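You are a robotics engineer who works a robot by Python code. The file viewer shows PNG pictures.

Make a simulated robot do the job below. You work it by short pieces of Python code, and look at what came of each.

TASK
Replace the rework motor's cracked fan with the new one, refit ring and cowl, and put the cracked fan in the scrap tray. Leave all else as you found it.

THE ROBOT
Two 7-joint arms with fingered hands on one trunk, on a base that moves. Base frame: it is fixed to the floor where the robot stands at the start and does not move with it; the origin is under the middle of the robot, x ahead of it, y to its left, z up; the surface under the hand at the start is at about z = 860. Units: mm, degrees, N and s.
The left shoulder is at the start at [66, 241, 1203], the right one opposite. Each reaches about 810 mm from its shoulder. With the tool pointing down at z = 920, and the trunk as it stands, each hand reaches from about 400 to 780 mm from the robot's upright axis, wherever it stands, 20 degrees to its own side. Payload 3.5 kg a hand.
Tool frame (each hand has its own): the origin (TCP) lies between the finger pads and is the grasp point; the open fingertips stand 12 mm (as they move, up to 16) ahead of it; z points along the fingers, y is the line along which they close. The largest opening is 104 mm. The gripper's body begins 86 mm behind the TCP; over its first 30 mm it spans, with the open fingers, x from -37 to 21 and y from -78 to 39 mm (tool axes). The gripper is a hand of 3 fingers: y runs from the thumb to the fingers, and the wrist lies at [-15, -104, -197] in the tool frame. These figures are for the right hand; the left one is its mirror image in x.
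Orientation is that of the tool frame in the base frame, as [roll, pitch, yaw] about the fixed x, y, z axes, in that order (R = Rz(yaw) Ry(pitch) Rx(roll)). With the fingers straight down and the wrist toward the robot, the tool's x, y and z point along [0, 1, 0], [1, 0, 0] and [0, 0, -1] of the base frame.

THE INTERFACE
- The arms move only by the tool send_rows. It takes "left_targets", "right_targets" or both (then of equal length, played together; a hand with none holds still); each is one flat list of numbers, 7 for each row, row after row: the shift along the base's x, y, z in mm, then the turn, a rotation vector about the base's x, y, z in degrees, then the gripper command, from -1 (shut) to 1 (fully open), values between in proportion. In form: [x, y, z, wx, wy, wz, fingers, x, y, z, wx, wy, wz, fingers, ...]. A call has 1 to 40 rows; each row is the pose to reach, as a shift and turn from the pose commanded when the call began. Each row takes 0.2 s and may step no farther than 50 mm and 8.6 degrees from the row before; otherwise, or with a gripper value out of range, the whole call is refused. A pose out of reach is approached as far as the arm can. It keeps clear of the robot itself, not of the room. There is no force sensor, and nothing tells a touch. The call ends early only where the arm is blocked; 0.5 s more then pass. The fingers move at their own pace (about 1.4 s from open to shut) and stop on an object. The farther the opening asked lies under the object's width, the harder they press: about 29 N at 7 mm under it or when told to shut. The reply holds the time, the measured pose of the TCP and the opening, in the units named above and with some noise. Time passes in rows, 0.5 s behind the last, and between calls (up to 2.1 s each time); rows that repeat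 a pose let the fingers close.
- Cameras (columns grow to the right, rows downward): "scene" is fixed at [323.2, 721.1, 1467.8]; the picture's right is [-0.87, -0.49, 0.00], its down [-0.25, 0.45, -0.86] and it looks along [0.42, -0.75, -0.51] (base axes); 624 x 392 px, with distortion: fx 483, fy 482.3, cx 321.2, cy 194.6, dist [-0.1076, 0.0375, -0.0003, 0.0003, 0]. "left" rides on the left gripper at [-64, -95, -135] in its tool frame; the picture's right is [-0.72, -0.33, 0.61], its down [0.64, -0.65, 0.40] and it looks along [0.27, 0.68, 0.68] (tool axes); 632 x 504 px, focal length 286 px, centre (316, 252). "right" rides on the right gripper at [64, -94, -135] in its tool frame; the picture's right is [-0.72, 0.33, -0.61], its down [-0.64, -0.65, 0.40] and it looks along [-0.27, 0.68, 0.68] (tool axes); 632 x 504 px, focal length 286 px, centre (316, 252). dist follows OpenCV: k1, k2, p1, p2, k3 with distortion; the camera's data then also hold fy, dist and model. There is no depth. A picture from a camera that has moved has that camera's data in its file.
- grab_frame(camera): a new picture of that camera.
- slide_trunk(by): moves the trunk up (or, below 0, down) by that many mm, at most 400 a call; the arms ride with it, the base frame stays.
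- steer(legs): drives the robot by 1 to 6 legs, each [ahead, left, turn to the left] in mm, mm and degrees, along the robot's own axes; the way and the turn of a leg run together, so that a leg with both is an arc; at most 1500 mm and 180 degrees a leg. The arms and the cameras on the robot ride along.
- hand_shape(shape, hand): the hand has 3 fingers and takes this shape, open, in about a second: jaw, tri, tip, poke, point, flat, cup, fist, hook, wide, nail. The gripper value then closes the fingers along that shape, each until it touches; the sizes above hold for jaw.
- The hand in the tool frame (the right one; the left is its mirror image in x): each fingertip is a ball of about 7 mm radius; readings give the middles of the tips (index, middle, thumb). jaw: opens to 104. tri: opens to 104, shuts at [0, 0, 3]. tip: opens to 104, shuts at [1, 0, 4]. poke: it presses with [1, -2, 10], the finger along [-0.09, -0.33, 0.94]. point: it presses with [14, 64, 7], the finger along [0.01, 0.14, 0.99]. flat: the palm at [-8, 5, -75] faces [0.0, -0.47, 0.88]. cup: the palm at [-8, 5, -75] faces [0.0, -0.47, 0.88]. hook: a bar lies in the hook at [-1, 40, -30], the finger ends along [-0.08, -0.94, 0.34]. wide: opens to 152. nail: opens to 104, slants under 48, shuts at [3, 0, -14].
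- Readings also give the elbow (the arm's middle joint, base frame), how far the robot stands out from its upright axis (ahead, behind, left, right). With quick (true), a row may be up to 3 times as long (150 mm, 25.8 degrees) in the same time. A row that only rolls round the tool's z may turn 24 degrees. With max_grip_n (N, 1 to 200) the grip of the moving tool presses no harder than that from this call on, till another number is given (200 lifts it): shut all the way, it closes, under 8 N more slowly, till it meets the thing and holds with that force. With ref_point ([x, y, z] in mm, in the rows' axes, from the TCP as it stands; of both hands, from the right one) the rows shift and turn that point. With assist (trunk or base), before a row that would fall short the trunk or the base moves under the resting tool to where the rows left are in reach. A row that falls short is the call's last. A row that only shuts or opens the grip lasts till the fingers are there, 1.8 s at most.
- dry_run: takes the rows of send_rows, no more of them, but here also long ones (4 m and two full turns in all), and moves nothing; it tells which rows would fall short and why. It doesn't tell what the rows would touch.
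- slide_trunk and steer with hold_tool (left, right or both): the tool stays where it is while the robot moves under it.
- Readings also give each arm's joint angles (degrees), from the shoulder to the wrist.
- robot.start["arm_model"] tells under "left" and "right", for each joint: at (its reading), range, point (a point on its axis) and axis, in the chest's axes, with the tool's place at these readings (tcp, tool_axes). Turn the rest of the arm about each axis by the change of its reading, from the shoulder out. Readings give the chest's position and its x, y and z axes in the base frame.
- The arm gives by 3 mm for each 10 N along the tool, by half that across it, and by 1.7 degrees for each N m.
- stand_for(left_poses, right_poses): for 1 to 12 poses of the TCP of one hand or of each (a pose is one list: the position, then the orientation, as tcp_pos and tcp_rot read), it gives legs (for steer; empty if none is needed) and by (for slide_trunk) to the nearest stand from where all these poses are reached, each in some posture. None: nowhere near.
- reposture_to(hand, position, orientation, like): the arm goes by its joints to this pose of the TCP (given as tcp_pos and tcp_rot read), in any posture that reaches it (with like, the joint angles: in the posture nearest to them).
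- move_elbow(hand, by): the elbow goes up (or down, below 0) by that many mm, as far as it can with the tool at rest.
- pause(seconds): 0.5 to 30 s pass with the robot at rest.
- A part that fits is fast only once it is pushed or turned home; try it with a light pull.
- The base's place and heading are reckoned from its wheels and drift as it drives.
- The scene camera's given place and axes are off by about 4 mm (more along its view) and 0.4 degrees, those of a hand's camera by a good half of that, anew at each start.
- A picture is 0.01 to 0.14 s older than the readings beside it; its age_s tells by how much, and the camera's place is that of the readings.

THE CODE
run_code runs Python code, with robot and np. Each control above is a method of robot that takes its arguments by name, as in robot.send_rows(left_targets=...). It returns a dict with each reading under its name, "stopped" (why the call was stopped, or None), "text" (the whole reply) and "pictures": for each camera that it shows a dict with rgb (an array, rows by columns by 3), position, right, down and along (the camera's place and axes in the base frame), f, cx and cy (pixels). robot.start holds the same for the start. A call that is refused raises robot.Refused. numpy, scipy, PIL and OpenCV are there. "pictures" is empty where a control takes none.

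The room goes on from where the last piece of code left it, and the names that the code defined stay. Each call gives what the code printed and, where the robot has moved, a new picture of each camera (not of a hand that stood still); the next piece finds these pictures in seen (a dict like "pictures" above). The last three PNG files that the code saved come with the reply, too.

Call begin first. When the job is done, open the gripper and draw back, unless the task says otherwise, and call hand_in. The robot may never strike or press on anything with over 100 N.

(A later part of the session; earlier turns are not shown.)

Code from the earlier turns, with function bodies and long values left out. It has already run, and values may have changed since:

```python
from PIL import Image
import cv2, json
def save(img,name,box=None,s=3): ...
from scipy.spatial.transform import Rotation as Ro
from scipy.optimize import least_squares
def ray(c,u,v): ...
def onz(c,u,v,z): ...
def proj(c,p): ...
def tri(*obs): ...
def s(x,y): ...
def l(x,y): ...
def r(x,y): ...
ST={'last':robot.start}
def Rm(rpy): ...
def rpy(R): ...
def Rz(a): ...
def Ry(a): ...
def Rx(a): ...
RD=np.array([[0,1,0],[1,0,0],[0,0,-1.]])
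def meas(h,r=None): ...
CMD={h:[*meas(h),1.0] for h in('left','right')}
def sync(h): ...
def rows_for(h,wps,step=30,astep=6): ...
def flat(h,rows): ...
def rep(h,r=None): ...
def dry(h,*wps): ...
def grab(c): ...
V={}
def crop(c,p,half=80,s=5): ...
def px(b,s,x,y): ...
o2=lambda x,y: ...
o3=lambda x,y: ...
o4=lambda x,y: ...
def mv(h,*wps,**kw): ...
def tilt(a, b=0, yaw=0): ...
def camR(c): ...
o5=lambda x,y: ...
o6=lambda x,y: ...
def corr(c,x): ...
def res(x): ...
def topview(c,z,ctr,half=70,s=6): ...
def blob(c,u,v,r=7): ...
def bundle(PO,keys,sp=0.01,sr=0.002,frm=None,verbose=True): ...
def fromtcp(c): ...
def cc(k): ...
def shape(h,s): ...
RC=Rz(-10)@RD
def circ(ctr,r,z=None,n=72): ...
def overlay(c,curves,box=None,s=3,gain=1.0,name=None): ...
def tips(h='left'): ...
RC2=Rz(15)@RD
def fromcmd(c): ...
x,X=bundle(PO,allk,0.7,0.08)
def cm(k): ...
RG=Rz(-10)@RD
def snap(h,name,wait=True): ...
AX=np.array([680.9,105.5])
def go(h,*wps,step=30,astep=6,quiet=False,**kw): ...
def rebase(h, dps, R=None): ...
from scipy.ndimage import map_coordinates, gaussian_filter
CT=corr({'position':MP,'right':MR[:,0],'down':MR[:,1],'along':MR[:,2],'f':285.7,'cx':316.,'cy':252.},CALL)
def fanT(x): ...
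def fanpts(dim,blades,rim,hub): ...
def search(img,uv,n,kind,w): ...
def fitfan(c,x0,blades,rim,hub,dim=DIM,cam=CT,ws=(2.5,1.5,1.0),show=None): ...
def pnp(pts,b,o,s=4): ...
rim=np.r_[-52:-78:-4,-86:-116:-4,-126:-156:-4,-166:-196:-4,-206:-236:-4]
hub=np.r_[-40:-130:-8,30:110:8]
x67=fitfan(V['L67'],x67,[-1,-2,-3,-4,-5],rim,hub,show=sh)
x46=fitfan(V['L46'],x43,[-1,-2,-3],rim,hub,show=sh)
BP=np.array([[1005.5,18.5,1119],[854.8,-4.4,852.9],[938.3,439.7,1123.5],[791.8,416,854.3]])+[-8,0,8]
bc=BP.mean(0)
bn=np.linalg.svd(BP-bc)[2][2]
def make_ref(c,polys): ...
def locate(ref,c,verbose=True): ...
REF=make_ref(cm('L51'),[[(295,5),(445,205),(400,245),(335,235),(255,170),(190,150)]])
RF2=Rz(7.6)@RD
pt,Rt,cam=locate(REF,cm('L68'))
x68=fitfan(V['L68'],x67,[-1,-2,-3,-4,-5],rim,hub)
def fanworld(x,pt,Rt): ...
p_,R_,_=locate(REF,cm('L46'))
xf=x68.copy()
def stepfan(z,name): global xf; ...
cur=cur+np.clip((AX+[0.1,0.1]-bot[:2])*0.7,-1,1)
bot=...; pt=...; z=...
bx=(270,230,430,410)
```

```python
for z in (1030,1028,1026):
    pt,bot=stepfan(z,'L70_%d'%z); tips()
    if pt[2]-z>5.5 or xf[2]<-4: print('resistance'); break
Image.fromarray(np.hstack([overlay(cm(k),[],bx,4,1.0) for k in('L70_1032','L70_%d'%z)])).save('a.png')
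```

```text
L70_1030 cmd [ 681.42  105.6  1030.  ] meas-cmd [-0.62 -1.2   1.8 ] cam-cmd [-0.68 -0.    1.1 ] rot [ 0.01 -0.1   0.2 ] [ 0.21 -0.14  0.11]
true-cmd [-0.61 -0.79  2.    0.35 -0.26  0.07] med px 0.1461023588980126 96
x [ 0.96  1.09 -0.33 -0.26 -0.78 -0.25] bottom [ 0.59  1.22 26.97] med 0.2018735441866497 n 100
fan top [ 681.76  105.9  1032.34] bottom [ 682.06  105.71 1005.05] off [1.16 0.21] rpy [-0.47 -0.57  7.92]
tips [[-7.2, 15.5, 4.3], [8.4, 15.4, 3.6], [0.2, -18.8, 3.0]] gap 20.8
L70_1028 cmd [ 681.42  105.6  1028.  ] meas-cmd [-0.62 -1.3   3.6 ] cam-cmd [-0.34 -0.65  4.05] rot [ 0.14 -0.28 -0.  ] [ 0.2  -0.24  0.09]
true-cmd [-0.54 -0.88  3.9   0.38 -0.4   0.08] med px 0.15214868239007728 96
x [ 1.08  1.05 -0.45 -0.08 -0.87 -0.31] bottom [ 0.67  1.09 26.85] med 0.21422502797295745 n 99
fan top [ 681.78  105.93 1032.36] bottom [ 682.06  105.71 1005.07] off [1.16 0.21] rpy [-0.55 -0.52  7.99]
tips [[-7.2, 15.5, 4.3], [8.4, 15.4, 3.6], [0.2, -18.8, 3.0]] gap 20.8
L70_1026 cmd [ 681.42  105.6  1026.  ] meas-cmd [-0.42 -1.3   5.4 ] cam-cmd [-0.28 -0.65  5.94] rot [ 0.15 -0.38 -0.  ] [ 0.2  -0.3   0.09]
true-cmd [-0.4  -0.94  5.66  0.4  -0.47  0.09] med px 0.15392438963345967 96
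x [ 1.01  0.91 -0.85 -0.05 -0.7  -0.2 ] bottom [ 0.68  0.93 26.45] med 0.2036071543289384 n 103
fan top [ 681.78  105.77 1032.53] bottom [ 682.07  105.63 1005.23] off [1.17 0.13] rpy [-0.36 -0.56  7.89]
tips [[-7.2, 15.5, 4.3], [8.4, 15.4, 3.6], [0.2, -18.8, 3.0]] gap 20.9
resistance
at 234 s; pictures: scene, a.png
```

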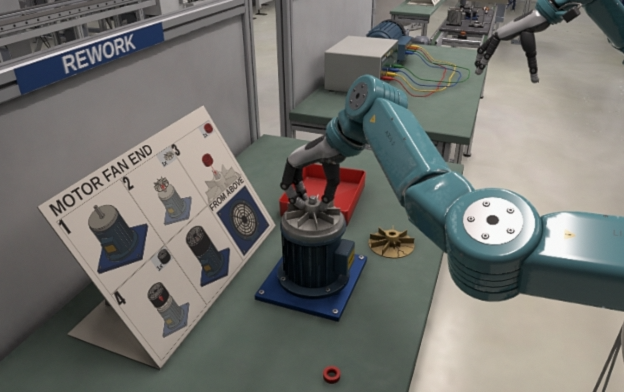

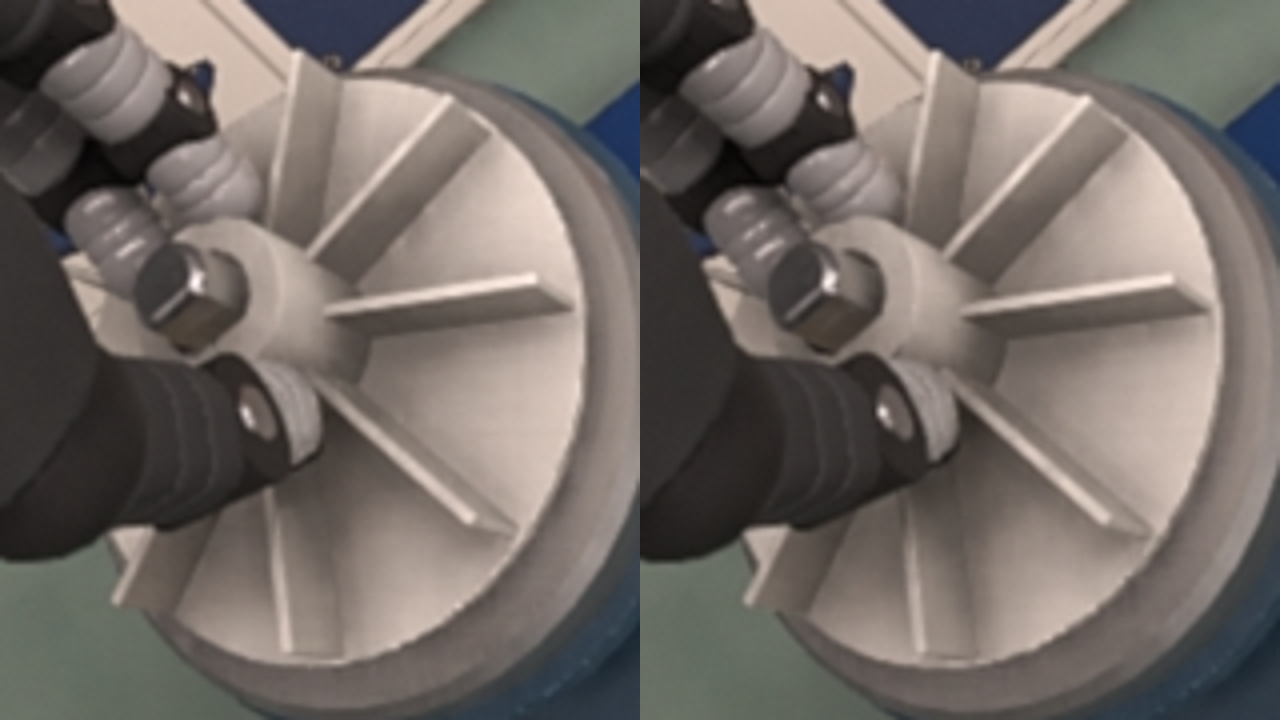

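```python
go('left',([*cur,1031],RF2),step=2)
go('left',(None,None,-0.2),(None,None,-0.2)); tips()
go('left',([*cur,1062],RF2),step=6)
go('left',([*AX,1062],RG)); snap('left','L71')
go('left',([*AX,1076],RG),step=6); snap('left','L72')
bx=(280,230,440,390)
Image.fromarray(np.hstack([overlay(cm(k),[],bx,4,1.0) for k in('L40','L71')])).save('a.png')
go('left',([*AX,1090],RG),([600,250,1090],RG),([545.3,289.3,1000],RG),([545.3,289.3,900],RG),step=25); snap('left','L73')
Image.fromarray(np.hstack([overlay(cm(k),[circ([545.3,289.3,871.5],13)],(300,250,420,370),5,1.0) for k in('L39','L73')])).save('b.png')
```

```text
left t 234.6 pos [ 680.9  104.6 1031.8] err [-0.52 -1.    0.8 ] rerr [ 0.13 -0.18  0.1 ] gap 20.8 stop None
left t 236.1 pos [ 681.7  105.7 1030.4] err [ 0.28  0.1  -0.6 ] rerr [ 0.21 -0.07  0.1 ] gap 41.2 stop None
tips [[-7.8, 28.2, 3.8], [9.3, 28.1, 4.1], [1.0, -29.2, 3.2]] gap 41.2
left t 237.8 pos [ 680.4  105.4 1062.8] err [-1.02 -0.2   0.8 ] rerr [ 0.11 -0.09  0.1 ] gap 41.2 stop None
left t 238.8 pos [ 680.3  105.9 1062.7] err [-0.6  0.4  0.7] rerr [-0.04 -0.2  -0.2 ] gap 41.2 stop None
L71 cmd [ 680.9  105.5 1062. ] meas-cmd [-0.5  0.1 -0.7] cam-cmd [ 1.06 -0.05  1.08] rot [-0.13 -0.18 -0.1 ] [ 0.04 -0.4  -0.1 ]
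left t 240.2 pos [ 681.   105.8 1075.1] err [ 0.1  0.3 -0.9] rerr [-0.13 -0.18 -0.1 ] gap 41.2 stop None
L72 cmd [ 680.9  105.5 1076. ] meas-cmd [ 0.2  0.2 -0.9] cam-cmd [-0.38 -0.34 -0.63] rot [-0.13 -0.18 -0.1 ] [-0.04 -0.31 -0.05]
left t 244.6 pos [544.4 290.2 900.5] err [-0.9  0.9  0.5] rerr [ 0.23  0.16 -0.1 ] gap 41.2 stop None
L73 cmd [545.3 289.3 900. ] meas-cmd [-0.9  0.6  0.1] cam-cmd [ 0.63  0.14 -0.02] rot [ 0.23  0.16 -0.1 ] [ 0.17  0.2  -0.05]
at 245 s; pictures: scene, left, a.png, b.png
```

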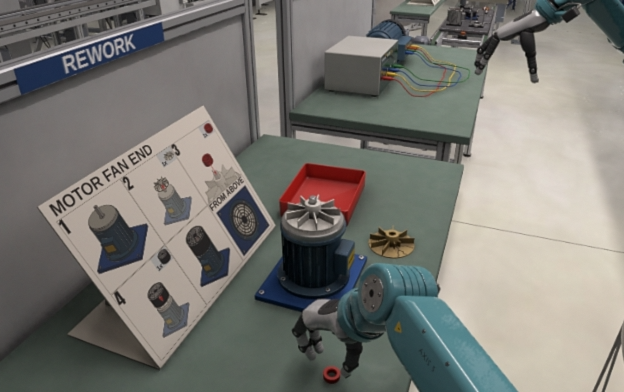

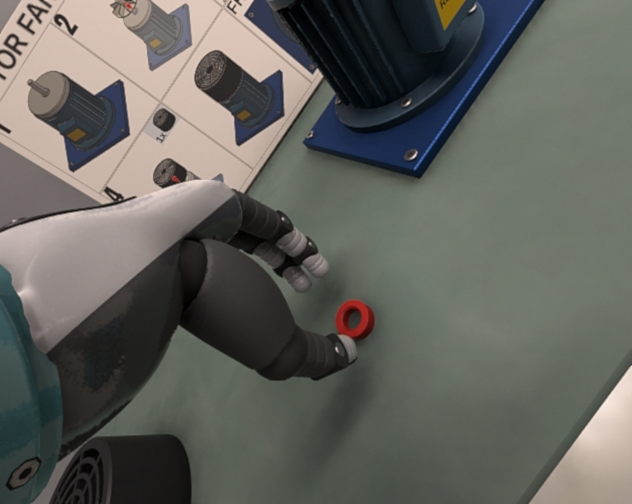

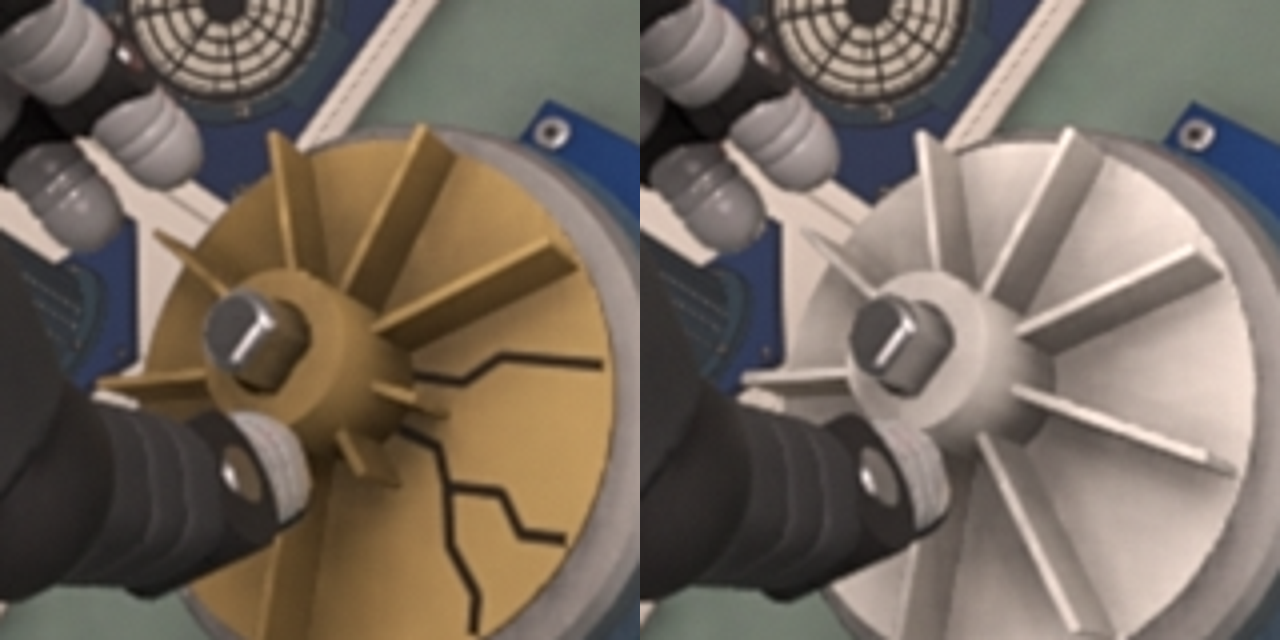

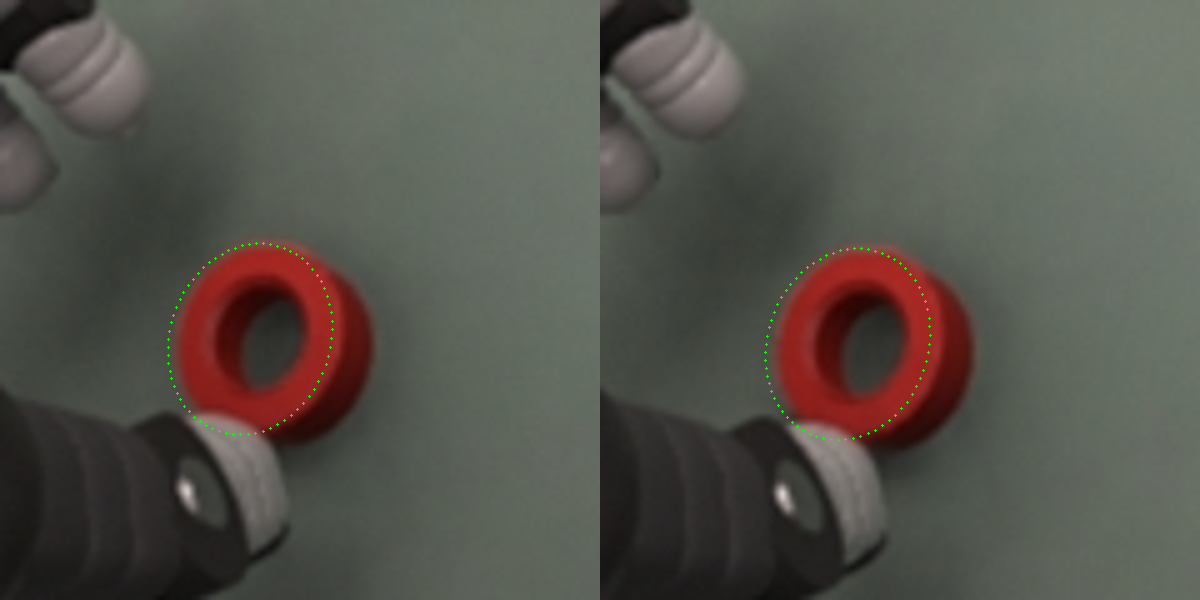

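```python
RP_=np.array([545.0,289.0])
go('left',([*RP_,880],RG),([*RP_,872.5],RG,None,3),step=6); snap('left','L74')
go('left',(None,None,-1),(None,None,-1),max_grip_n=12); ST['last']=robot.pause(seconds=1.0)
snap('left','L75'); tips()
go('left',([*RP_,895],RG),step=4); snap('left','L76'); tips()
go('left',([*RP_,1000],RG),([600,250,1090],RG),([*AX,1090],RG),([*AX,1070],RG,None,6),step=25); snap('left','L77'); tips()
bx=(285,255,375,355)
Image.fromarray(np.vstack([np.hstack([overlay(cm(k),[],bx,5,1.2) for k in ks]) for ks in(('L74','L75','L76'),('L34','L35','L77'))])).save('a.png')
```

```text
left t 246.8 pos [545.3 289.3 873. ] err [0.3 0.3 0.5] rerr [0.23 0.16 0.  ] gap 41.2 stop None
L74 cmd [545.  289.  872.5] meas-cmd [0.2 0.1 0.7] cam-cmd [ 0.15 -0.96  0.89] rot [ 0.21  0.06 -0.1 ] [ 0.17  0.09 -0.05]
left t 248.9 pos [545.1 289.  873.5] err [0.1 0.  1. ] rerr [ 0.21  0.06 -0.1 ] gap 17.6 stop None
L75 cmd [545.  289.  872.5] meas-cmd [0.2 0.  1. ] cam-cmd [ 0.21 -1.02  1.21] rot [ 0.21  0.06 -0.1 ] [ 0.15  0.07 -0.05]
tips [[-9.2, 16.4, 5.0], [9.0, 13.9, 4.4], [0.1, -18.8, 3.1]] gap 15.2
left t 252.0 pos [545.3 290.5 895.6] err [0.3 1.5 0.6] rerr [ 0.31  0.05 -0.1 ] gap 15.8 stop None
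L76 cmd [545. 289. 895.] meas-cmd [0.3 1.5 0.4] cam-cmd [1.01 0.68 1.12] rot [0.21 0.06 0.  ] [ 0.18  0.08 -0.05]
tips [[-9.2, 16.4, 5.0], [9.0, 13.9, 4.4], [0.1, -18.8, 3.1]] gap 15.8
left t 257.0 pos [ 680.4  106.  1070.5] err [-0.5  0.5  0.5] rerr [ 0.39 -0.07 -0.  ] gap 16.0 stop None
L77 cmd [ 680.9  105.5 1070. ] meas-cmd [-0.5  0.6  0.8] cam-cmd [-0.77  0.38 -0.17] rot [ 0.28 -0.15 -0.  ] [ 0.38 -0.11  0.08]
tips [[-9.2, 15.5, 4.5], [9.0, 13.9, 4.4], [0.1, -18.7, 3.1]] gap 16.0
at 258 s; pictures: scene, left, a.png
```

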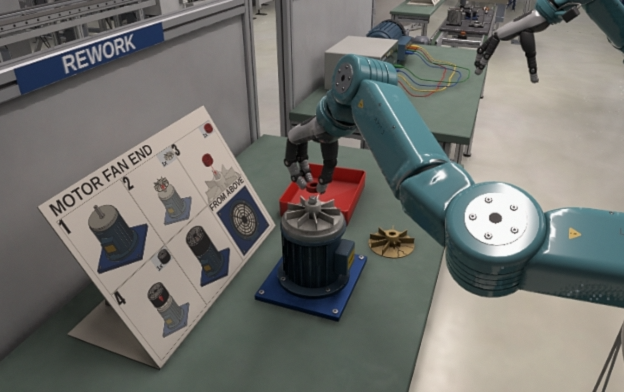

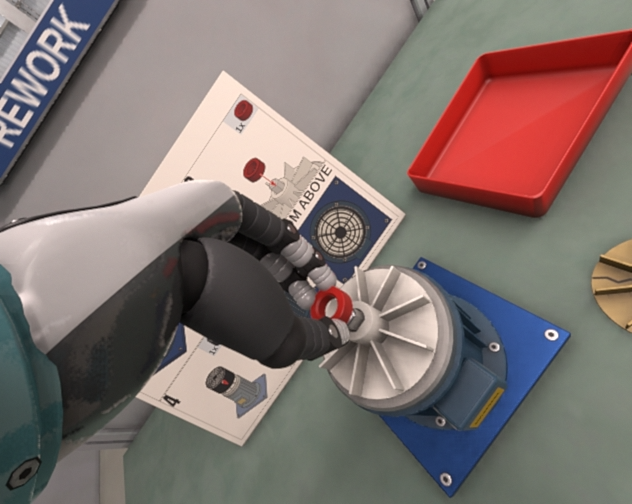

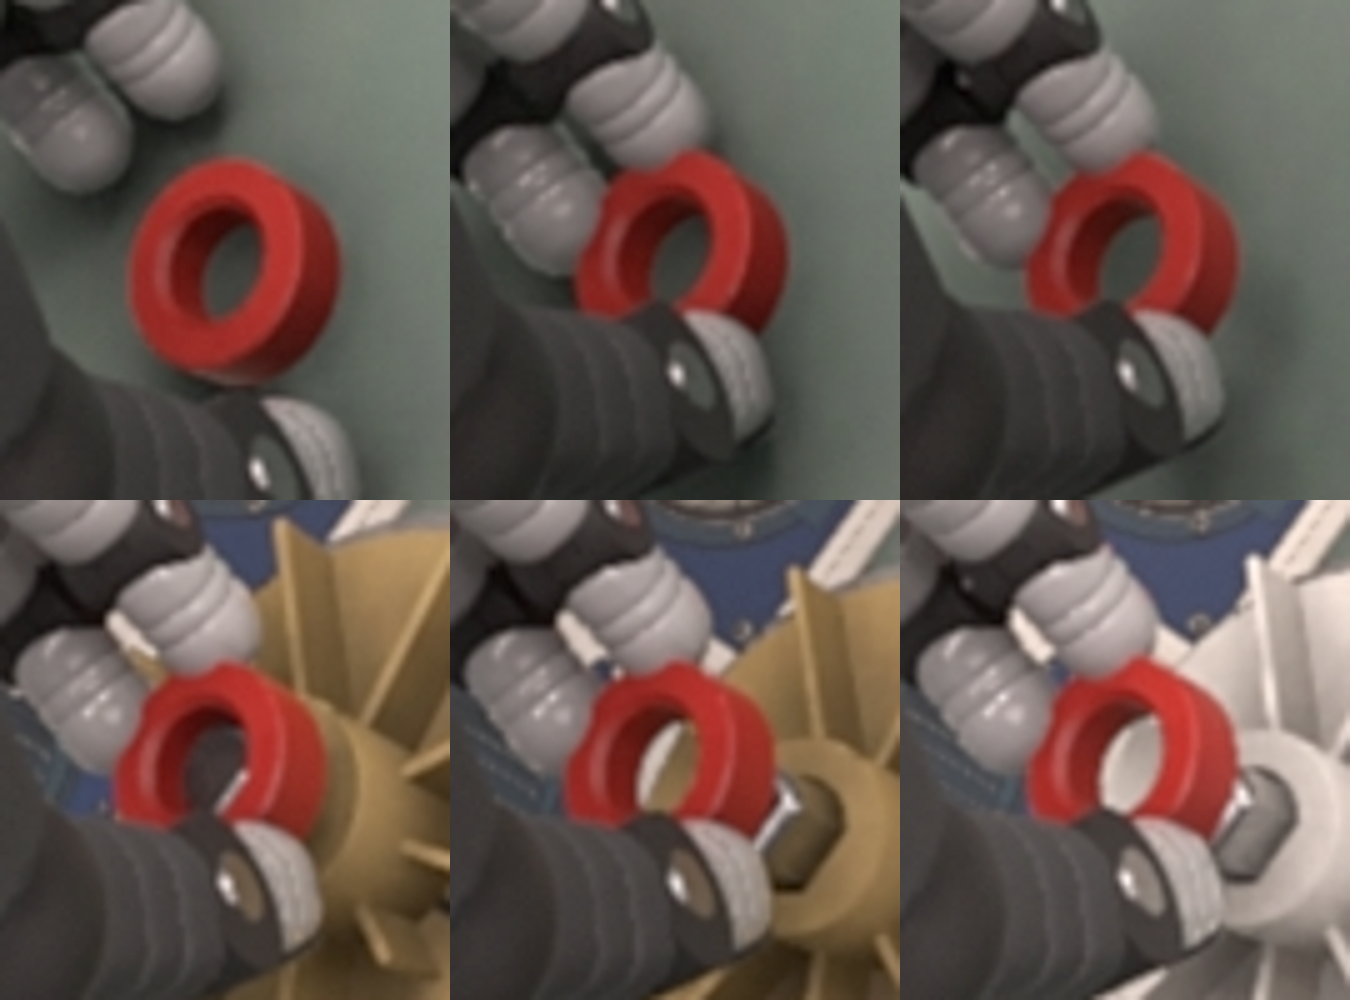

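```python
def redmask(c):
    r=c['rgb'].astype(float); return (r[...,0]-r[...,1])/(r[...,0]+r[...,1]+10)
def ringshift(c,ref):
    # match the red silhouette (right and left rims and the hole)
    A=gaussian_filter(np.clip((redmask(ref)-.15)/.3,0,1),.7); B_=gaussian_filter(np.clip((redmask(c)-.15)/.3,0,1),.7)
    Y,Xg=np.mgrid[292:317,304:356]; m=~((Xg<326)&(Y<303))
    def res(d): return (map_coordinates(B_,[Y[m]+d[1],Xg[m]+d[0]],order=1)-A[Y[m],Xg[m]])
    best=min((least_squares(res,s0,loss='soft_l1',f_scale=.1,diff_step=None) for s0 in([0.3,0.2],[2.2,-1.1],[-1.5,1.2])),key=lambda f:f.cost)
    d=best.x
    a=onz(CT,330,307,5); b=onz(CT,330+d[0],307+d[1],5)
    return d,b-a
REF2=make_ref(cm('L34'),[[(215,70),(390,205),(355,240),(315,240),(250,175),(160,165)]])
def ringcheck(k):
    pt,Rt,_=locate(REF2,cm(k)); d,s=ringshift(V[k],V['L34'])
    off=(pt+Rt@([0,0,8]+s))-(V['L34']['cmd']+V['L34']['Rc']@[0,0,8])
    print('px',d,'tool shift',s,'offset from axis',off[:2],'z',pt[2]); return off[:2],pt
for k in('L32','L33','L35','L77'): ringcheck(k)
off,_=ringcheck('L77')
cur=AX-off
go('left',([*cur,1059],RG),step=4); snap('left','L78'); off,pt=ringcheck('L78')
overlay(cm('L78'),[],(285,255,385,355),8,1.2,'a.png');
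```

```text
true-cmd [-0.54  0.27 -0.26  0.04  0.08  0.1 ] med px 0.03021648912816488 75
px [-1.34 -1.97] tool shift [0.26 1.77 0.  ] offset from axis [1.24 0.22] z 1043.4361111163337
true-cmd [-0.11 -0.23  0.02 -0.   -0.03 -0.  ] med px 0.018619803273153934 75
px [-0.98 -0.19] tool shift [0.55 0.57 0.  ] offset from axis [0.55 0.21] z 1050.0215077817372
true-cmd [-0.67 -0.47 -0.37 -0.01 -0.12 -0.01] med px 0.06179062132608237 75
px [ 0.08 -0.45] tool shift [-0.18  0.22  0.  ] offset from axis [-0.46 -0.68] z 1069.6251898010626
true-cmd [-0.97  0.14 -0.04  0.57 -0.19  0.08] med px 0.05661673222095942 75
px [ 2.29 -0.37] tool shift [-1.51 -0.85  0.  ] offset from axis [-2.04 -1.12] z 1069.961886624684
true-cmd [-0.97  0.14 -0.04  0.57 -0.19  0.08] med px 0.05661673222095942 75
px [ 2.29 -0.37] tool shift [-1.51 -0.85  0.  ] offset from axis [-2.04 -1.12] z 1069.961886624684
left t 258.4 pos [ 682.3  106.6 1059.2] err [-0.64 -0.02  0.2 ] rerr [ 0.28 -0.15 -0.  ] gap 16.0 stop None
L78 cmd [ 682.94  106.62 1059.  ] meas-cmd [-0.74  0.08  0.3 ] cam-cmd [-0.97  0.16  0.03] rot [ 0.28 -0.15 -0.  ] [ 0.34 -0.24 -0.09]
true-cmd [-1.03  0.06 -0.44  0.6  -0.13  0.1 ] med px 0.03916499093958237 75
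px [ 2.23 -0.34] tool shift [-1.46 -0.84  0.  ] offset from axis [-0.04 -0.03] z 1058.5625531831413
at 259 s; pictures: scene, left, a.png
```

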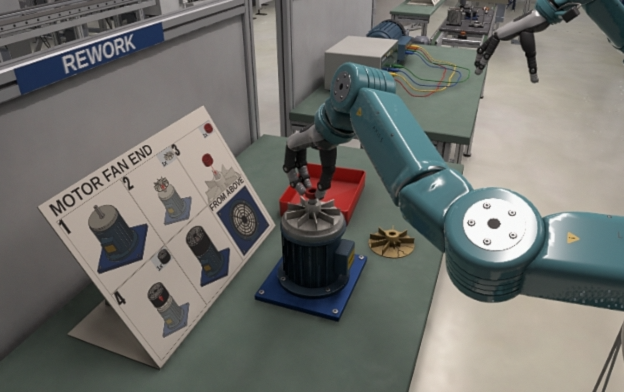

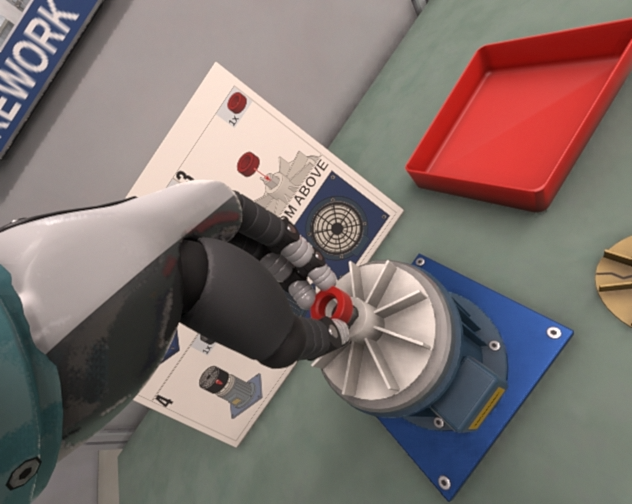

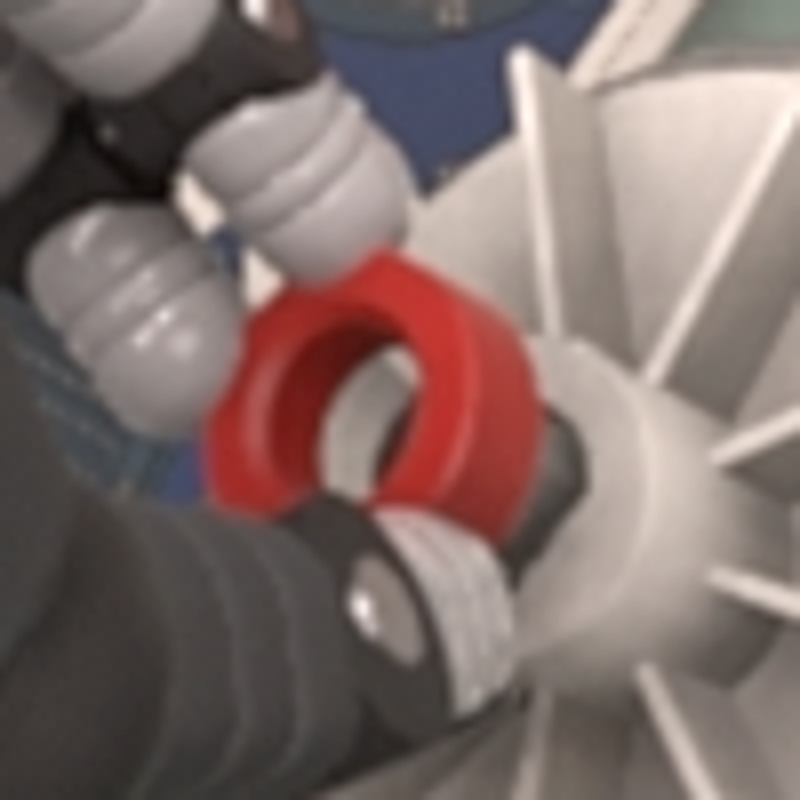

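```python
ks=[]
for z in (1055,1052,1049,1046):
    go('left',([*cur,z],RG),step=1.5,quiet=True); k='L79_%d'%z; snap('left',k); off,pt=ringcheck(k); ks.append(k); tips()
    if pt[2]-z>3.0: print('resistance'); break
Image.fromarray(np.hstack([overlay(cm(k),[],(295,265,365,345),5,1.2) for k in ks])).save('a.png')
```

```text
L79_1055 cmd [ 682.94  106.62 1055.  ] meas-cmd [ 0.06 -0.42  1.  ] cam-cmd [ 0.57 -0.77  1.83] rot [ 0.28 -0.15 -0.  ] [ 0.31 -0.2  -0.01]
true-cmd [-0.89  0.13  0.89  0.58 -0.1   0.09] med px 0.033688297584035354 75
px [ 2.3  -0.37] tool shift [-1.51 -0.85  0.  ] offset from axis [ 0.07 -0.01] z 1055.8879227863308
tips [[-9.2, 15.5, 4.5], [9.0, 13.9, 4.4], [0.1, -18.7, 3.1]] gap 16.0
L79_1052 cmd [ 682.94  106.62 1052.  ] meas-cmd [-0.34  0.78  0.7 ] cam-cmd [ 0.04 -0.71  1.58] rot [ 0.39 -0.07  0.1 ] [ 0.4  -0.19  0.01]
true-cmd [-0.99  0.23  0.66  0.62 -0.1   0.11] med px 0.027563413008550697 75
px [ 2.32 -0.35] tool shift [-1.52 -0.87  0.  ] offset from axis [-0.05  0.1 ] z 1052.660499102594
tips [[-9.2, 15.5, 4.5], [8.8, 13.2, 4.1], [-1.9, -18.5, 3.2]] gap 17.1
L79_1049 cmd [ 682.94  106.62 1049.  ] meas-cmd [-0.84  0.58 -0.1 ] cam-cmd [-0.67 -0.57  0.83] rot [ 0.26 -0.25  0.1 ] [ 0.37 -0.22 -0.02]
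true-cmd [-1.32  0.32 -0.02  0.57 -0.09  0.08] med px 0.029613159719161786 75
px [ 2.55 -1.19] tool shift [-1.9 -0.5  0. ] offset from axis [-0.08 -0.26] z 1048.979076049027
tips [[-9.2, 15.5, 4.5], [8.8, 13.2, 4.1], [-0.3, -19.4, 3.3]] gap 15.4
L79_1046 cmd [ 682.94  106.62 1046.  ] meas-cmd [-1.14  0.88 -0.3 ] cam-cmd [-2.01  0.69 -0.29] rot [ 0.26 -0.25  0.1 ] [ 0.47 -0.29 -0.01]
true-cmd [-1.36  0.31 -0.06  0.58 -0.04  0.1 ] med px 0.03075957356745107 75
px [ 2.11 -1.57] tool shift [-1.74 -0.08  0.  ] offset from axis [ 0.32 -0.19] z 1045.936695879201
tips [[-9.2, 15.5, 4.5], [8.8, 13.2, 4.1], [0.2, -19.0, 2.7]] gap 15.3
at 264 s; pictures: scene, left, a.png
```

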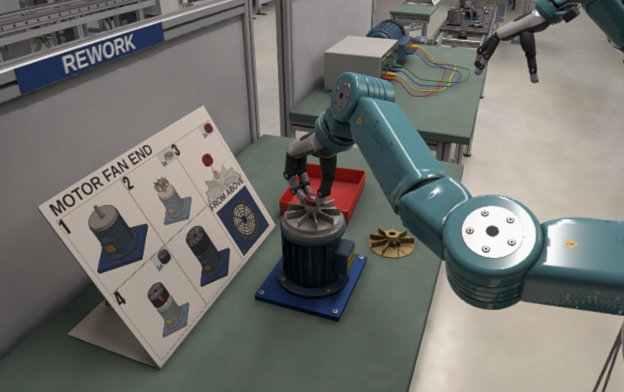

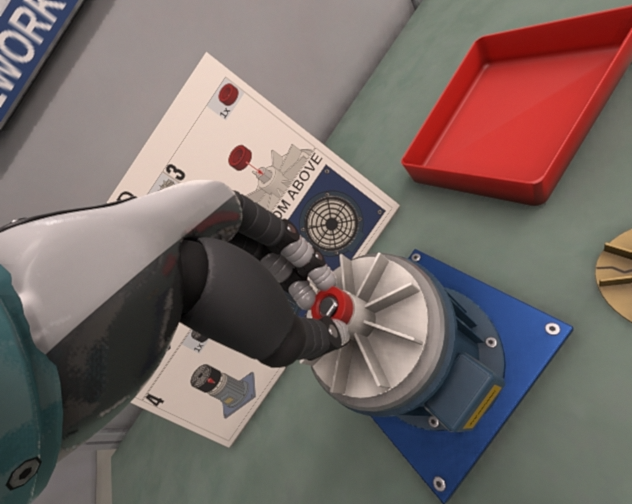

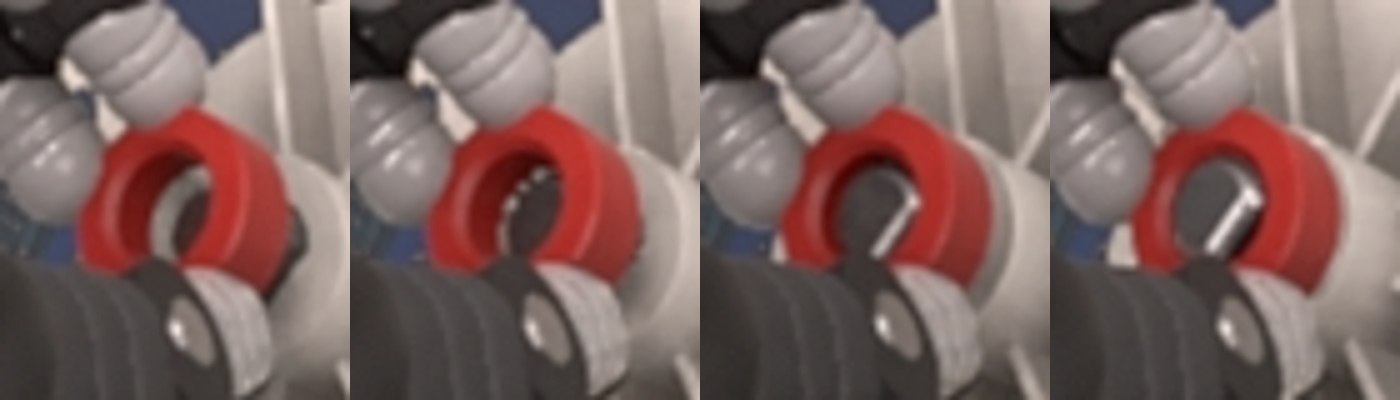

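```python
ks=[]
for z in (1044,1042,1040,1038):
    go('left',([*cur,z],RG),step=1.5,quiet=True); k='L79_%d'%z; snap('left',k); off,pt=ringcheck(k); ks.append(k); tips()
    if pt[2]-z>5.0: print('resistance'); break
Image.fromarray(np.hstack([overlay(cm(k),[],(295,265,365,345),5,1.2) for k in ks])).save('a.png')
```

```text
L79_1044 cmd [ 682.94  106.62 1044.  ] meas-cmd [-1.64  0.28  0.5 ] cam-cmd [-0.71 -1.32  0.72] rot [ 0.24 -0.35  0.1 ] [ 0.35 -0.29 -0.03]
true-cmd [-1.1   0.34  0.58  0.56 -0.08  0.08] med px 0.032726485200228694 75
px [ 1.46 -1.7 ] tool shift [-1.39  0.3   0.  ] offset from axis [1.01 0.12] z 1044.5752428169008
tips [[-9.2, 15.5, 4.5], [8.8, 13.2, 4.1], [0.2, -19.0, 2.7]] gap 15.5
L79_1042 cmd [ 682.94  106.62 1042.  ] meas-cmd [-1.34  0.08  2.4 ] cam-cmd [-0.39 -1.45  2.5 ] rot [ 0.38 -0.17 -0.1 ] [ 0.33 -0.33 -0.02]
true-cmd [-0.8   0.09  2.48  0.56 -0.12  0.1 ] med px 0.03889264014392779 75
px [ 1.41 -1.32] tool shift [-1.24  0.1   0.  ] offset from axis [1.14 0.05] z 1044.475101265467
tips [[-8.6, 13.9, 4.0], [8.8, 13.2, 4.1], [0.2, -19.0, 2.7]] gap 15.9
L79_1040 cmd [ 682.94  106.62 1040.  ] meas-cmd [-1.24 -0.32  4.3 ] cam-cmd [-0.86 -0.78  4.92] rot [ 0.36 -0.27 -0.1 ] [ 0.3  -0.53  0.  ]
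true-cmd [-1.01  0.17  4.25  0.51 -0.23  0.09] med px 0.040309382689613926 75
px [ 1.21 -0.9 ] tool shift [-1.   -0.04  0.  ] offset from axis [0.85 0.38] z 1044.248133123705
tips [[-8.4, 14.8, 3.9], [8.8, 13.2, 4.1], [0.2, -19.0, 2.7]] gap 16.0
L79_1038 cmd [ 682.94  106.62 1038.  ] meas-cmd [-1.44 -0.32  5.9 ] cam-cmd [-0.6   0.23  6.46] rot [ 0.31 -0.56  0.1 ] [ 0.21 -0.58 -0.05]
true-cmd [-1.12  0.12  5.76  0.49 -0.37  0.09] med px 0.03854740358997333 75
px [ 0.46 -2.29] tool shift [-0.94  1.11  0.  ] offset from axis [1.91 0.19] z 1043.761478058799
tips [[-8.4, 14.8, 3.9], [8.8, 13.2, 4.1], [0.2, -19.0, 2.7]] gap 16.1
resistance
at 268 s; pictures: scene, a.png
```

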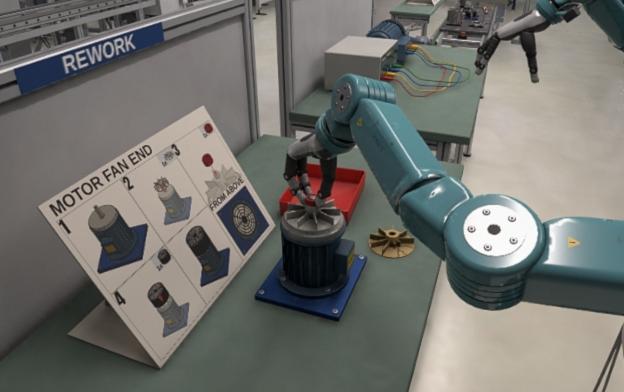

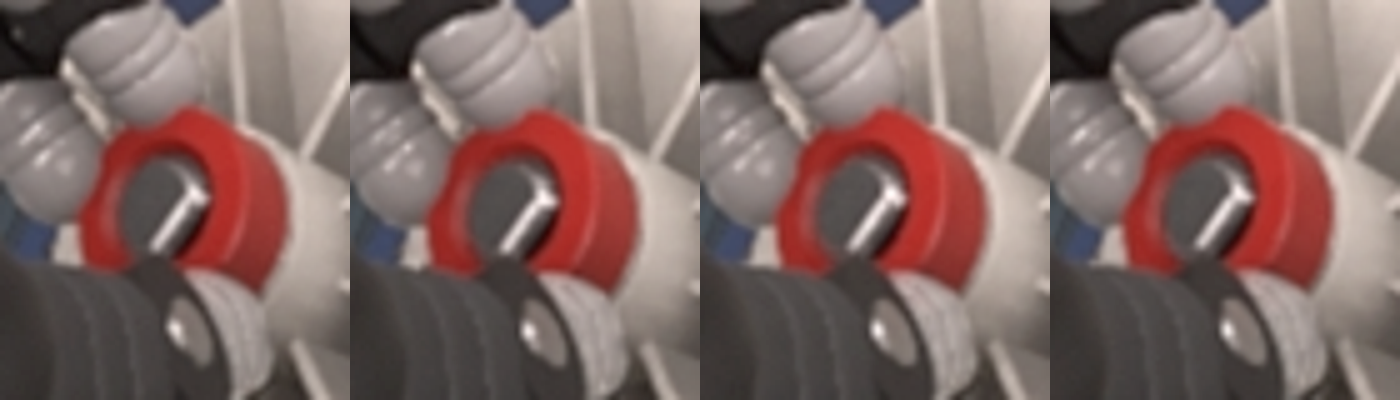

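```python
go('left',([*(cur-[0.6,0]),1043.3],RG),step=2)
go('left',(None,None,-0.2),(None,None,-0.2)); tips()
snap('left','L80')
go('left',([*cur,1075],RG),step=6)
go('left',(None,None,1.0))
go('left',([670,120,1075],tilt(30,0,-20))); snap('left','L81')
a=np.hstack([overlay(cm(k),[],(290,260,390,360),6,1.2) for k in('L31','L80')])
b=np.hstack([overlay(cm(k),[],(330,280,430,380),6,1.2) for k in('L27','L81')])
Image.fromarray(np.vstack([a,b])).save('a.png')
```

```text
left t 269.3 pos [ 683.1  107.7 1044.9] err [0.76 1.08 1.6 ] rerr [ 0.36 -0.27 -0.  ] gap 16.1 stop None
left t 270.8 pos [ 681.9  107.3 1043.7] err [-0.44  0.68  0.4 ] rerr [ 0.28 -0.15 -0.  ] gap 41.8 stop None
tips [[-8.9, 28.2, 3.8], [9.1, 27.3, 3.8], [-0.1, -29.0, 3.4]] gap 41.8
L80 cmd [ 682.34  106.62 1043.3 ] meas-cmd [-0.34  0.78  0.5 ] cam-cmd [ 0.69 -0.26  0.94] rot [ 0.28 -0.15 -0.  ] [ 0.38 -0.22 -0.09]
left t 272.8 pos [ 681.9  105.8 1074.2] err [-1.04 -0.82 -0.8 ] rerr [ 0.38 -0.17 -0.  ] gap 42.3 stop None
left t 278.0 pos [ 682.1  105.8 1074.1] err [-0.84 -0.82 -0.9 ] rerr [ 0.16 -0.23 -0.  ] gap 97.3 stop None
left t 279.8 pos [ 669.2  118.  1075. ] err [-0.8 -2.   0. ] rerr [ 0.25 -0.2   0.1 ] gap 97.3 stop None
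L81 cmd [ 670.  120. 1075.] meas-cmd [-0.2 -0.6  0.2] cam-cmd [-0.82 -1.11  1.45] rot [ 0.28 -0.1   0.2 ] [ 0.27 -0.12  0.18]
at 281 s; pictures: scene, left, a.png
```

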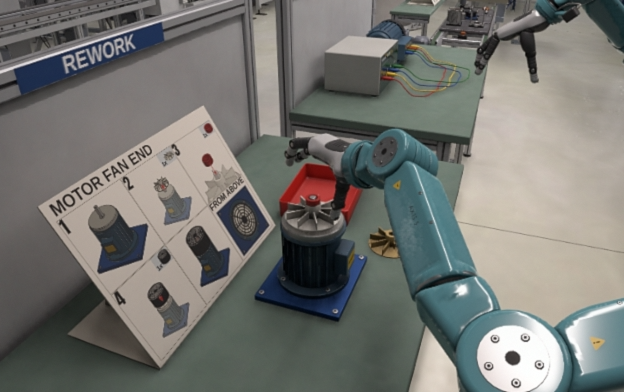

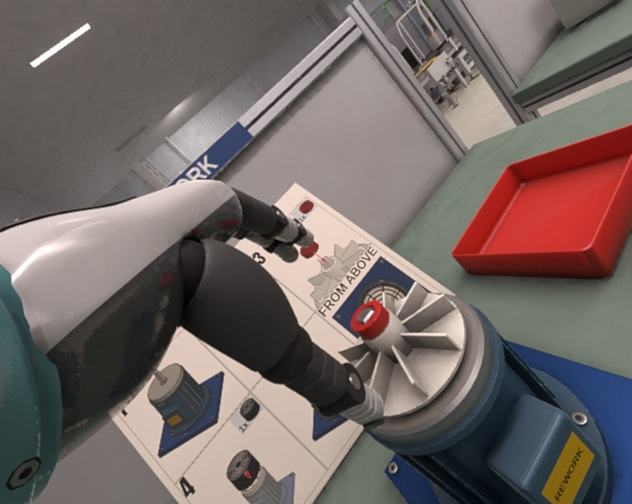

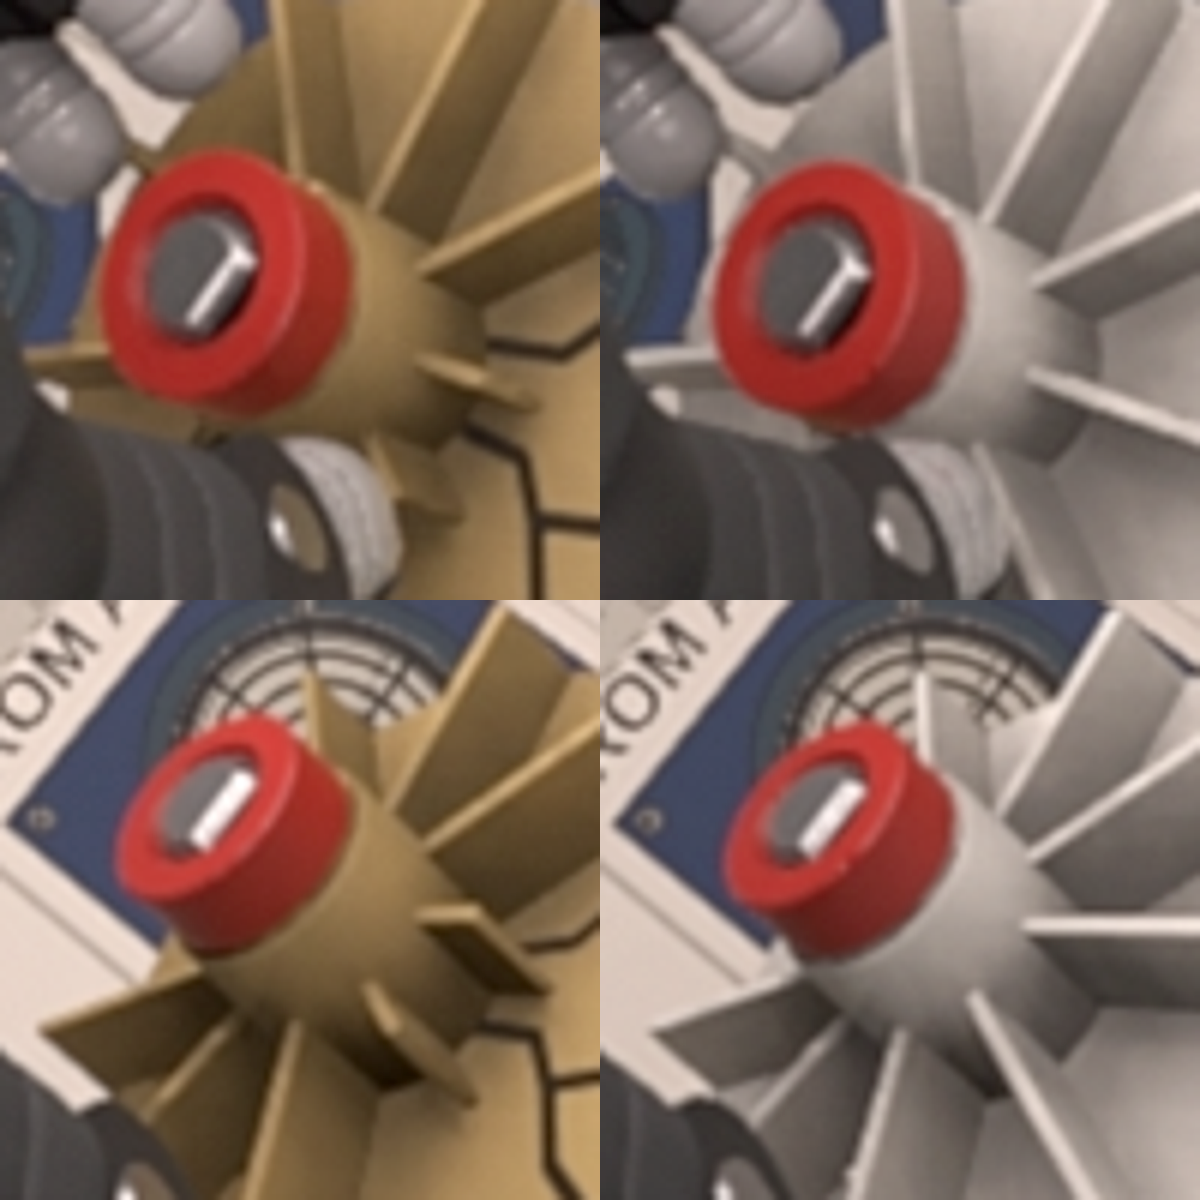

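```python
CMD['left'][1]=Ro.from_rotvec([0.3,-0.17,0.0],degrees=True).as_matrix()@CMD['left'][1]
go('left',([670,130,1115],RD),([560,450,1110],RD))
shape('left','wide')
go('left',([560,540,1000],RC2),([560,540,970],RC2),max_grip_n=200); snap('left','L82')
go('left',([560.5,540,906],RC2),step=10); snap('left','L83'); tips()
bx=(240,190,480,440)
Image.fromarray(np.hstack([overlay(cm(k),[],bx,3,1.6) for k in('L23','L83')])).save('a.png')
```

```text
left t 287.1 pos [ 558.1  450.  1109.5] err [-1.9  0.  -0.5] rerr [-0.1 -0.2  0. ] gap 97.3 stop None
[[-6.3, 81.9, -14.2], [11.0, 81.9, -11.4], [-2.2, -82.8, -13.7]] 150.8 None
left t 289.8 pos [559.4 540.4 968.2] err [-0.6  0.4 -1.8] rerr [-0.39 -0.1   0.1 ] gap 152.1 stop None
L82 cmd [560. 540. 970.] meas-cmd [-0.3  0.3 -1.4] cam-cmd [-0.5  -0.25 -0.05] rot [-0.39 -0.1  -0.  ] [-0.23  0.01  0.08]
left t 292.2 pos [558.7 541.2 906.3] err [-1.8  1.2  0.3] rerr [-0.39 -0.1  -0.  ] gap 152.1 stop None
L83 cmd [560.5 540.  906. ] meas-cmd [-1.5  1.2  0.4] cam-cmd [-0.15 -0.11  0.74] rot [-0.39 -0.1  -0.  ] [-0.3  -0.06  0.09]
tips [[-5.6, 83.6, -15.4], [11.5, 83.3, -12.8], [-0.3, -83.3, -15.0]] gap 152.1
at 293 s; pictures: scene, left, a.png
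```

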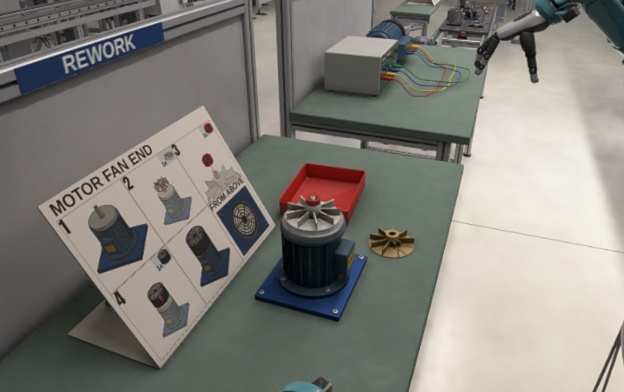

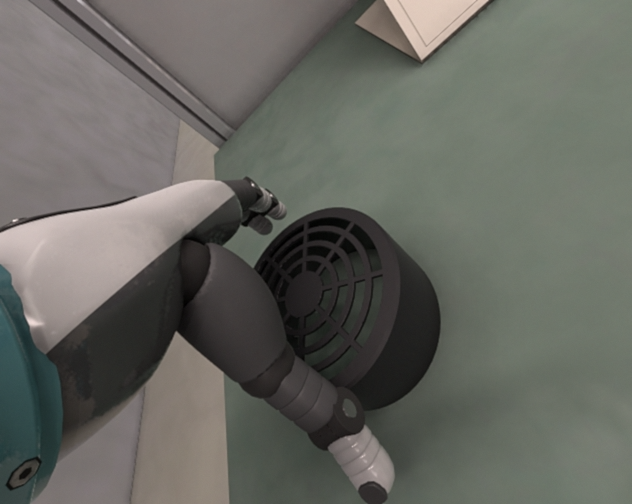

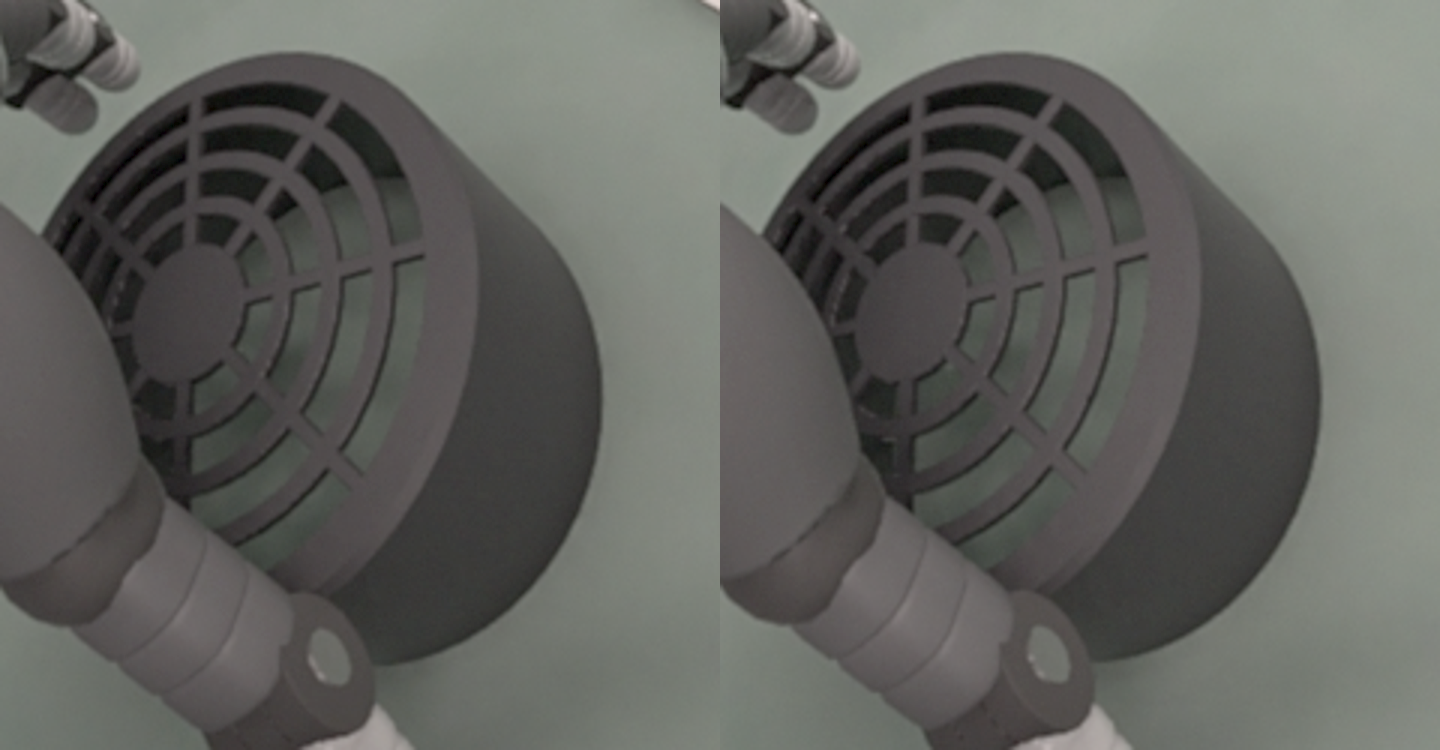

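```python
go('left',(None,None,0.65)); go('left',(None,None,-1),(None,None,-1)); ST['last']=robot.pause(seconds=1.5); tips()
snap('left','L84')
go('left',([560.5,540,925],RC2),step=4); tips(); snap('left','L85')
go('left',([560,540,1060],RC2),([620,300,1120],RC),([678.4,104.6,1120],RC),step=22,astep=4); tips(); snap('left','L86'); snap('scene','S86',False)
Image.fromarray(np.hstack([overlay(cm(k),[],bx,3,1.6) for k in('L20','L86')])).save('a.png')
Image.fromarray(np.hstack([overlay(V[k],[],(260,120,370,260),6,1.6) for k in('S4','S86')])).save('b.png')
```

```text
left t 294.5 pos [559.1 541.2 906.3] err [-1.4  1.2  0.3] rerr [-0.39 -0.1  -0.  ] gap 126.1 stop None
left t 295.8 pos [559.1 541.2 906.5] err [-1.4  1.2  0.5] rerr [-0.39 -0.1  -0.  ] gap 117.7 stop None
tips [[-6.8, 64.6, -1.3], [11.2, 63.0, 2.0], [0.2, -60.6, -0.3]] gap 112.4
L84 cmd [560.5 540.  906. ] meas-cmd [-1.2 -0.9  2. ] cam-cmd [-1.74 -0.3   2.18] rot [-0.44  0.5  -0.1 ] [-0.49  0.55  0.13]
left t 299.3 pos [559.9 540.4 924.9] err [-0.6  0.4 -0.1] rerr [-0.32  0.02  0.1 ] gap 112.5 stop None
tips [[-7.1, 64.3, -0.6], [11.2, 63.0, 2.0], [0.2, -60.6, -0.3]] gap 112.5
L85 cmd [560.5 540.  925. ] meas-cmd [-0.7  0.4 -0.4] cam-cmd [ 0.13 -0.38 -0.61] rot [-0.32  0.02  0.1 ] [-0.33  0.04  0.16]
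left t 306.2 pos [ 678.   105.6 1120.1] err [-0.4  1.   0.1] rerr [-0.2   0.03  0.3 ] gap 111.1 stop None
tips [[-7.1, 64.3, -0.6], [10.4, 63.7, 3.4], [0.2, -62.1, 0.3]] gap 111.1
L86 cmd [ 678.4  104.6 1120. ] meas-cmd [-1.6  0.5  0.1] cam-cmd [-1.55 -0.1   1.39] rot [-0.2   0.03  0.3 ] [-0.1  -0.08  0.22]
at 307 s; pictures: scene, left, a.png, b.png
```

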